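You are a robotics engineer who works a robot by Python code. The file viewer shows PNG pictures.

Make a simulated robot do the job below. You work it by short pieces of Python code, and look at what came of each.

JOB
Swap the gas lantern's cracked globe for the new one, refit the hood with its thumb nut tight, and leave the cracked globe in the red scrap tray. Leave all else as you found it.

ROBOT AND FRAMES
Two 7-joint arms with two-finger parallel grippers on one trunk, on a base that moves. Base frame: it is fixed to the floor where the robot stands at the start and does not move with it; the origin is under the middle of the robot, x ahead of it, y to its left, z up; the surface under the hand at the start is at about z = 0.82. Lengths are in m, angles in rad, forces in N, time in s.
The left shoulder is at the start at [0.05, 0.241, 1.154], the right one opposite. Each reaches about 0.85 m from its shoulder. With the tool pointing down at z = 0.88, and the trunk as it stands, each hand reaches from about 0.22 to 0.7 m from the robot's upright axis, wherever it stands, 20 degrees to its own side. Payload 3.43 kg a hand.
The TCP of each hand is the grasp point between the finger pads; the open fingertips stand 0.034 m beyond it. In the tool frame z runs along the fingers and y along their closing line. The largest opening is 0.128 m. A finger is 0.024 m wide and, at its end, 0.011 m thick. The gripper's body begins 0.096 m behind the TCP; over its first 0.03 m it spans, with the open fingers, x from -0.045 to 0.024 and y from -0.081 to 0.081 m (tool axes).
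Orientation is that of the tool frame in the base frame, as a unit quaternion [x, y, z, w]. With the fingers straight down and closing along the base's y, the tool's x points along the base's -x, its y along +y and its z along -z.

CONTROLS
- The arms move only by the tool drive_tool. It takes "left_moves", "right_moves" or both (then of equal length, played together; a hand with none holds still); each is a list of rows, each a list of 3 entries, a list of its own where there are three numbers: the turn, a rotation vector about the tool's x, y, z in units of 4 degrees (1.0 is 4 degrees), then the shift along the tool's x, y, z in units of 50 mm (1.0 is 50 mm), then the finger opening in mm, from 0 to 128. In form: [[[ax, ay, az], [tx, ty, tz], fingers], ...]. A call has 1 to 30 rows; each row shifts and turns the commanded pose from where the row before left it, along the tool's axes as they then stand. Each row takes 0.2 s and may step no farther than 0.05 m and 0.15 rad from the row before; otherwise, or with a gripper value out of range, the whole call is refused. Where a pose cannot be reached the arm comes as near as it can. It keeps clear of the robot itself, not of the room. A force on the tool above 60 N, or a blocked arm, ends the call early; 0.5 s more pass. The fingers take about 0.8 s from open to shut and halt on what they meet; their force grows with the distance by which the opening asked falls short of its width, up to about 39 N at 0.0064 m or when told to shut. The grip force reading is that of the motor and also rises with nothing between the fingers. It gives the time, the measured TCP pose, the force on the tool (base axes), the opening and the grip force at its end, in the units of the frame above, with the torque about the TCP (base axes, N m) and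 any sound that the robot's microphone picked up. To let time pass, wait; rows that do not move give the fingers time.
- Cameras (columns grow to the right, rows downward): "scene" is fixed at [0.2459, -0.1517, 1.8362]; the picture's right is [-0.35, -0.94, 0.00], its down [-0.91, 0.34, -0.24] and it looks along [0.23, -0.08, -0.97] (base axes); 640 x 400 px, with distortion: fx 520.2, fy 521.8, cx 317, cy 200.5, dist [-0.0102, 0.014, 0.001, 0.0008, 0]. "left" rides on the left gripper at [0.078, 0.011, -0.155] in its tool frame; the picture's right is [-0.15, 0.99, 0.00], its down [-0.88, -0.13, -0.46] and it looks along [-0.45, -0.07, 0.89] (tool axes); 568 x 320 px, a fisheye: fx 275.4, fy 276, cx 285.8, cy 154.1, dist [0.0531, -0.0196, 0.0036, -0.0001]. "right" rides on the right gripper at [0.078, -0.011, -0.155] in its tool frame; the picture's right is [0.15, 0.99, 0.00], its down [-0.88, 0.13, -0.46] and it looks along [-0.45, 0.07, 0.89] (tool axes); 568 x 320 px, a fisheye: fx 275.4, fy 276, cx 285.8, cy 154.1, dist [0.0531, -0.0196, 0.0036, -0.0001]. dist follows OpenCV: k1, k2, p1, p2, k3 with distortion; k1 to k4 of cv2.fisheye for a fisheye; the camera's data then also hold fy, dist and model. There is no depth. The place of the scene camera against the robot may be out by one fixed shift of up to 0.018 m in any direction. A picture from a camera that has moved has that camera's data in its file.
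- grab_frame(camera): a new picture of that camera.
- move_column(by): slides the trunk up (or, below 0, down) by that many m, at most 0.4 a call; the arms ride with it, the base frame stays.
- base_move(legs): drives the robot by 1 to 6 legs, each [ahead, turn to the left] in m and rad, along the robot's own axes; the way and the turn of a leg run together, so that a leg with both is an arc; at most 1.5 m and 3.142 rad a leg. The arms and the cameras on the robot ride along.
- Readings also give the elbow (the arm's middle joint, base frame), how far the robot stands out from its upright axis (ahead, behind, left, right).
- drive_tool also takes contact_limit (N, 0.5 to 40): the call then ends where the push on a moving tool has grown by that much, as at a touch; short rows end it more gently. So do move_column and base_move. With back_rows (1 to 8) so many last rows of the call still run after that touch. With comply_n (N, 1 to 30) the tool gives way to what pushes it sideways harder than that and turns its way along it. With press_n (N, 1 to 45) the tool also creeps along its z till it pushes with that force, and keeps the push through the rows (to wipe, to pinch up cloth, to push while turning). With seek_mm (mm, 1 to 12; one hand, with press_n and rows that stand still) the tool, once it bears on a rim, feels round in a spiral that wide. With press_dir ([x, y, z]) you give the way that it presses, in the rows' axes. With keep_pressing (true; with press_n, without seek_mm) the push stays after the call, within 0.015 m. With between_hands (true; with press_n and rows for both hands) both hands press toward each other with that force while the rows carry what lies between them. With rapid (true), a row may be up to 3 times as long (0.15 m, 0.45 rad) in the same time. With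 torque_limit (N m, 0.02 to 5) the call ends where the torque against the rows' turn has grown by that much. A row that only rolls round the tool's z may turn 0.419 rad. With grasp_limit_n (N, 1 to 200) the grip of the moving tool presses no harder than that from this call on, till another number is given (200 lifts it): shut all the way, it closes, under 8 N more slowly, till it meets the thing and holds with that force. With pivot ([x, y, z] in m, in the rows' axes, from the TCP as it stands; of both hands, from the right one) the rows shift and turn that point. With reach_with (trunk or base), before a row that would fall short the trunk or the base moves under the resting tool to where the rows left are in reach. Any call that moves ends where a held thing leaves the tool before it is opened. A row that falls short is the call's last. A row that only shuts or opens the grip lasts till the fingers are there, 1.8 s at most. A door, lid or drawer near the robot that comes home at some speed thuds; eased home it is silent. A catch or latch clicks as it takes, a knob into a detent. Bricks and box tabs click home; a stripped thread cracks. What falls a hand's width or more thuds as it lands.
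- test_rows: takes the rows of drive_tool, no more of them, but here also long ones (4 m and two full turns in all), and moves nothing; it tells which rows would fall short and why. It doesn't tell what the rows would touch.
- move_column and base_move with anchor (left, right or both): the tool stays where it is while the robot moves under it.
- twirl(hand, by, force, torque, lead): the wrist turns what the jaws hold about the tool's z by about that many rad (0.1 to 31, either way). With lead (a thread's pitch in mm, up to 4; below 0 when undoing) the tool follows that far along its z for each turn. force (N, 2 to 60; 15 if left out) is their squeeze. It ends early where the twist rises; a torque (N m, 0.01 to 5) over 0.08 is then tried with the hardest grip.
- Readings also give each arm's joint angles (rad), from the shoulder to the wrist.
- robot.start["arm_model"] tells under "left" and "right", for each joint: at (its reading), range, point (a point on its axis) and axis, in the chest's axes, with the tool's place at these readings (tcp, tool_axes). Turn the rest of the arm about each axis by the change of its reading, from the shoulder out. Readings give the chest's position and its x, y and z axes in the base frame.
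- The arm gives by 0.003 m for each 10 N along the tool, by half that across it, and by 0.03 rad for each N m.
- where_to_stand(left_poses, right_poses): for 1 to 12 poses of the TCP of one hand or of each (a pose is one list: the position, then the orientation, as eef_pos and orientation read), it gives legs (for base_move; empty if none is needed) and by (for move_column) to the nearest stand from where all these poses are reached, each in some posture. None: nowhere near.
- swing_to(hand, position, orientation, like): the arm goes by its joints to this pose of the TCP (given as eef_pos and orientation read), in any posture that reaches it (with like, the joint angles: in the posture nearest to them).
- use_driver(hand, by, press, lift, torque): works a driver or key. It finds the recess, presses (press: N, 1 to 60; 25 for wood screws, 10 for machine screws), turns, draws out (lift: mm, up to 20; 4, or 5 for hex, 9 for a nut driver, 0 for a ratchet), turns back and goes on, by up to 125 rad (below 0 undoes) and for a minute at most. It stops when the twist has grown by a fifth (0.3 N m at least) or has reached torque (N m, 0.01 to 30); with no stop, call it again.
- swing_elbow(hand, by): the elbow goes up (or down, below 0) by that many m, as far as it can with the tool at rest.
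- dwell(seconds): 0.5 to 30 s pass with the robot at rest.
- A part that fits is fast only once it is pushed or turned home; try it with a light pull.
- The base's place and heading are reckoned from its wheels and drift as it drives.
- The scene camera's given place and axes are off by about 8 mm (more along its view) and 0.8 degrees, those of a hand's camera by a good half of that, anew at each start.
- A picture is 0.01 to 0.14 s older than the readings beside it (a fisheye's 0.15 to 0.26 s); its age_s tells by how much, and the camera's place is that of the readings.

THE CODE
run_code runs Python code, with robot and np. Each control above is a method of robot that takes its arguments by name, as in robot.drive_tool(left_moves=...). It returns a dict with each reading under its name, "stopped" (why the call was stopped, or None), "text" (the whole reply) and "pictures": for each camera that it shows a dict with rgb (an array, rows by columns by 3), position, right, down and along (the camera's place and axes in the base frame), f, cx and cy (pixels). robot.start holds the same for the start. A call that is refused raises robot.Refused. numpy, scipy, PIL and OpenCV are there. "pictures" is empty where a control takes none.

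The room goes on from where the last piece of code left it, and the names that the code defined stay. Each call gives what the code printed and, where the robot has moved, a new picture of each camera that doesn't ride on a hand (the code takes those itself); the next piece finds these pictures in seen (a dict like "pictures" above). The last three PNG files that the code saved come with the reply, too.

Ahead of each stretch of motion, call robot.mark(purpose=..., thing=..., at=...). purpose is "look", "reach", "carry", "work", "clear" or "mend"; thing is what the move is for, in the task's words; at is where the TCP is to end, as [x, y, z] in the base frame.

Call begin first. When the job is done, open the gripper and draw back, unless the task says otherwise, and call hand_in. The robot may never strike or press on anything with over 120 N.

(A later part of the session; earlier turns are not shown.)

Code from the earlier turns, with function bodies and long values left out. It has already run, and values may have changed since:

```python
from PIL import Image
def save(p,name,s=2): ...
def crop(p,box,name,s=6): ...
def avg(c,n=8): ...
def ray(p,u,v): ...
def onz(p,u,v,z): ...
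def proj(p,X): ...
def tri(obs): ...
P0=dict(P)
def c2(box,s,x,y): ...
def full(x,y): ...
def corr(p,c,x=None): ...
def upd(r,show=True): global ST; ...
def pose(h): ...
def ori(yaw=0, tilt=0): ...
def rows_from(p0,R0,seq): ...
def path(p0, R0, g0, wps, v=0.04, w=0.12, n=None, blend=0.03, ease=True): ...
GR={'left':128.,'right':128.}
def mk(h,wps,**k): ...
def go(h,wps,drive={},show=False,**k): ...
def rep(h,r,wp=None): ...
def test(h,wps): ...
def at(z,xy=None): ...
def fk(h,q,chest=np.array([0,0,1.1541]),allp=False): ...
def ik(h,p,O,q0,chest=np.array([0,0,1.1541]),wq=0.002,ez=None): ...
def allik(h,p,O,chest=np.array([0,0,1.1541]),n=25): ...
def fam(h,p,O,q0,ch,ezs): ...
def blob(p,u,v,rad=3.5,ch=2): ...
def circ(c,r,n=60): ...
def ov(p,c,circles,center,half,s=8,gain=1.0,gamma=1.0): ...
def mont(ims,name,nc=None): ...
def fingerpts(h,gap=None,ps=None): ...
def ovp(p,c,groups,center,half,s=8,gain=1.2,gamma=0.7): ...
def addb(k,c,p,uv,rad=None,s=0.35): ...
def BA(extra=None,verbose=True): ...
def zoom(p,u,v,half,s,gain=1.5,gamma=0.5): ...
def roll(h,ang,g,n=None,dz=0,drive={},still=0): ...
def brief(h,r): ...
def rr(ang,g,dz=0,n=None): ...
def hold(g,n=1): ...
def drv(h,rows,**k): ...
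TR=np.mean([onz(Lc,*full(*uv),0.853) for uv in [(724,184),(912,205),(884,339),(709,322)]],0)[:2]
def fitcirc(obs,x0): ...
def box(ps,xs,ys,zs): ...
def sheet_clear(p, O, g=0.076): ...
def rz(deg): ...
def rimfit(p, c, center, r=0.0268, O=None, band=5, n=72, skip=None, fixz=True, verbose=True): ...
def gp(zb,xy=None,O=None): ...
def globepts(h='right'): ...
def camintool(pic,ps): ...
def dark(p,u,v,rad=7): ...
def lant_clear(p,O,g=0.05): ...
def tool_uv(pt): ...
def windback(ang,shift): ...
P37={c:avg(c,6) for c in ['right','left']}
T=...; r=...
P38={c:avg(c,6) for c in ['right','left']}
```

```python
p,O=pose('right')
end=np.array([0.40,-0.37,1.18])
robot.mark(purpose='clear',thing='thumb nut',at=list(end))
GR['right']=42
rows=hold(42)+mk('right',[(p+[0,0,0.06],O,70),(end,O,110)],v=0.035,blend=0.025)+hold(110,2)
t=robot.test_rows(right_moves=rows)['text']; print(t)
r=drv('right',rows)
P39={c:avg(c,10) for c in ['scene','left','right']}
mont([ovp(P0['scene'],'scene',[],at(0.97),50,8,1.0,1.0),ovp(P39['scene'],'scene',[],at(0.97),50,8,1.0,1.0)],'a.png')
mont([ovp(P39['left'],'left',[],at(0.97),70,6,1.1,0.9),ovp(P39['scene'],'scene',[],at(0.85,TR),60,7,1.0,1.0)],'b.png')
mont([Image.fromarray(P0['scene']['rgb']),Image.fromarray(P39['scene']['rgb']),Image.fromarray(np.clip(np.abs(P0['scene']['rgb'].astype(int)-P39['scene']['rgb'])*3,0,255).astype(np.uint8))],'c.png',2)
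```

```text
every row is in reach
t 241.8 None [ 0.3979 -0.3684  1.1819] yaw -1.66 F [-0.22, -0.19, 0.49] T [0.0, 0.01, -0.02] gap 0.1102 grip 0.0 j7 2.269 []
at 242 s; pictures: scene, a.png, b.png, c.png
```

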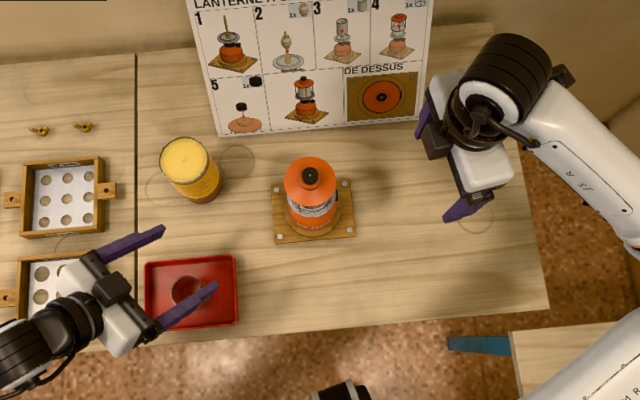

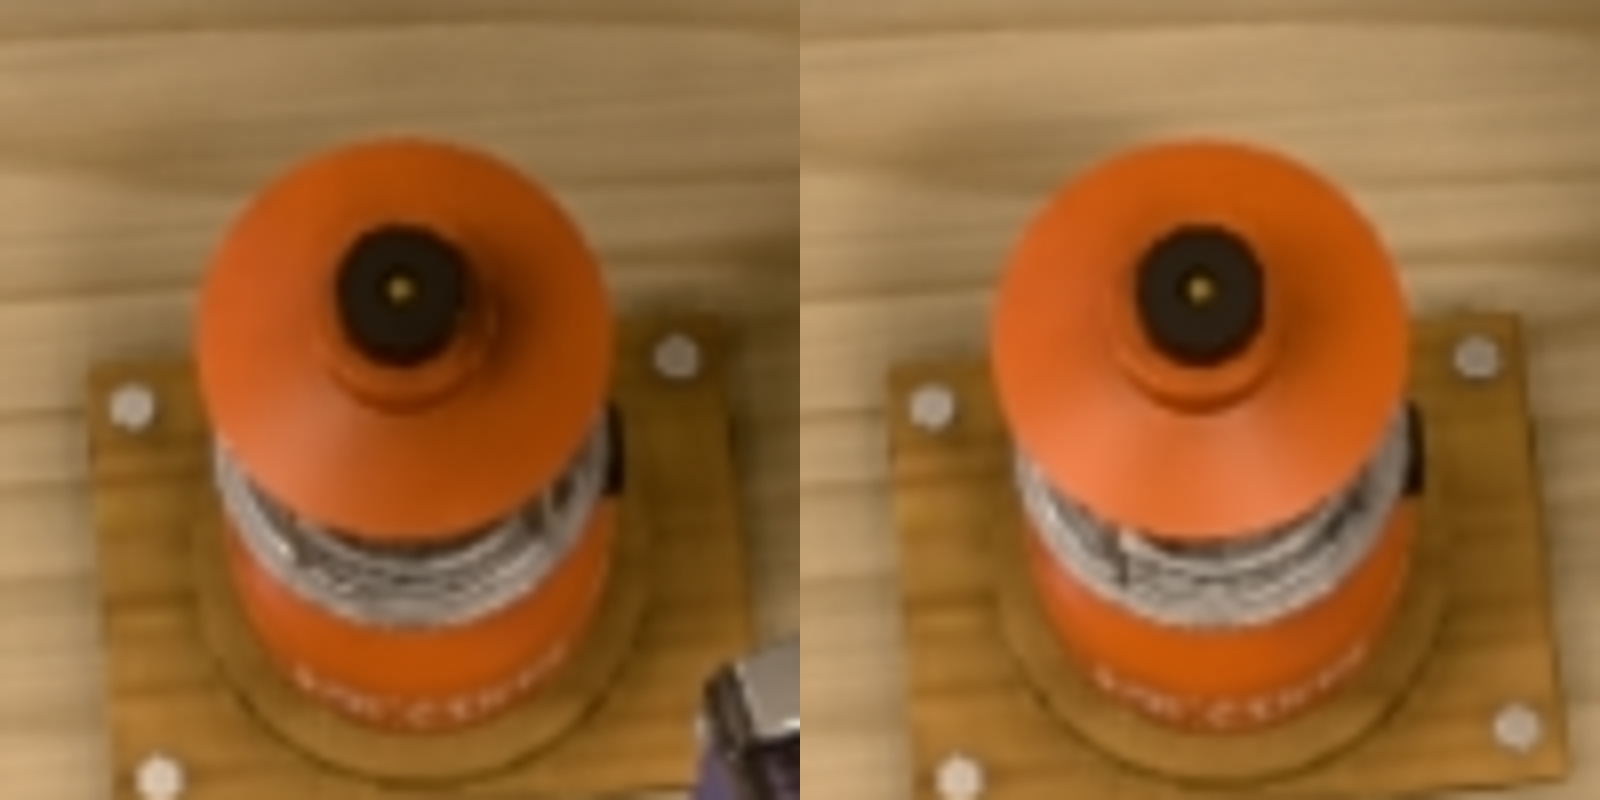

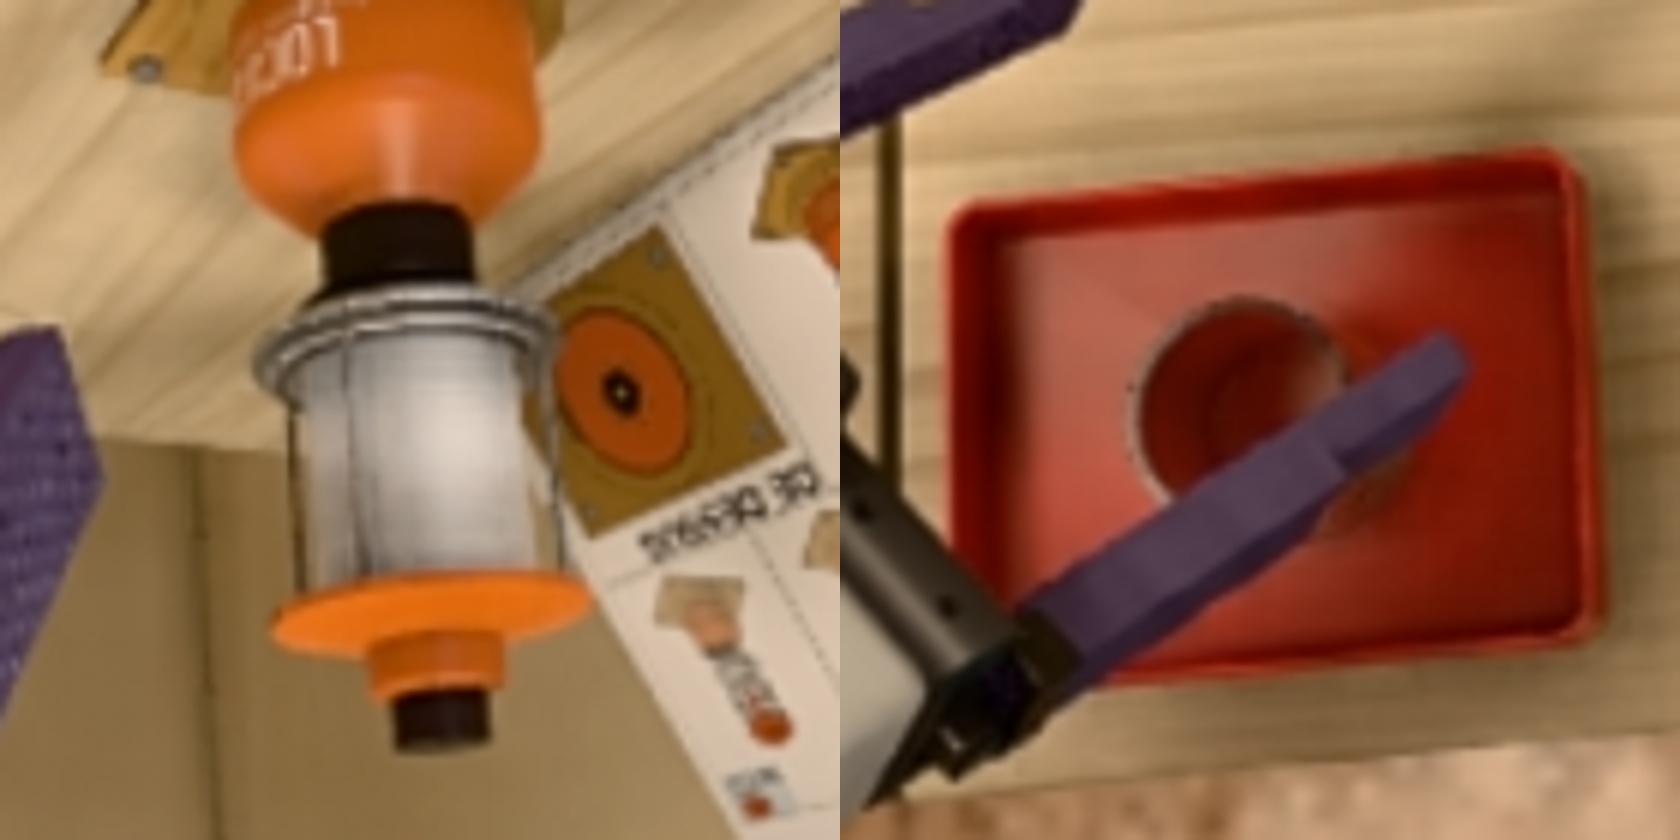

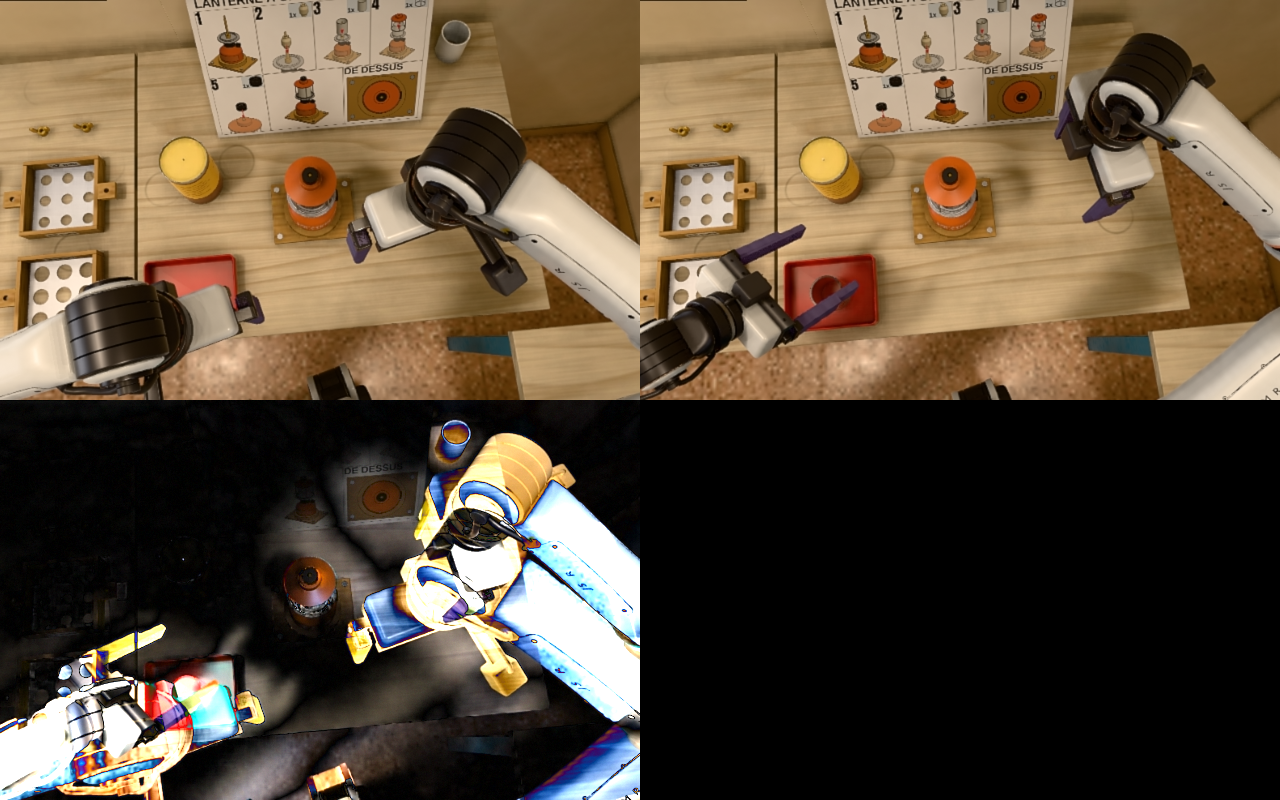

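Request:
hand_in()

```text
Handed in.
```

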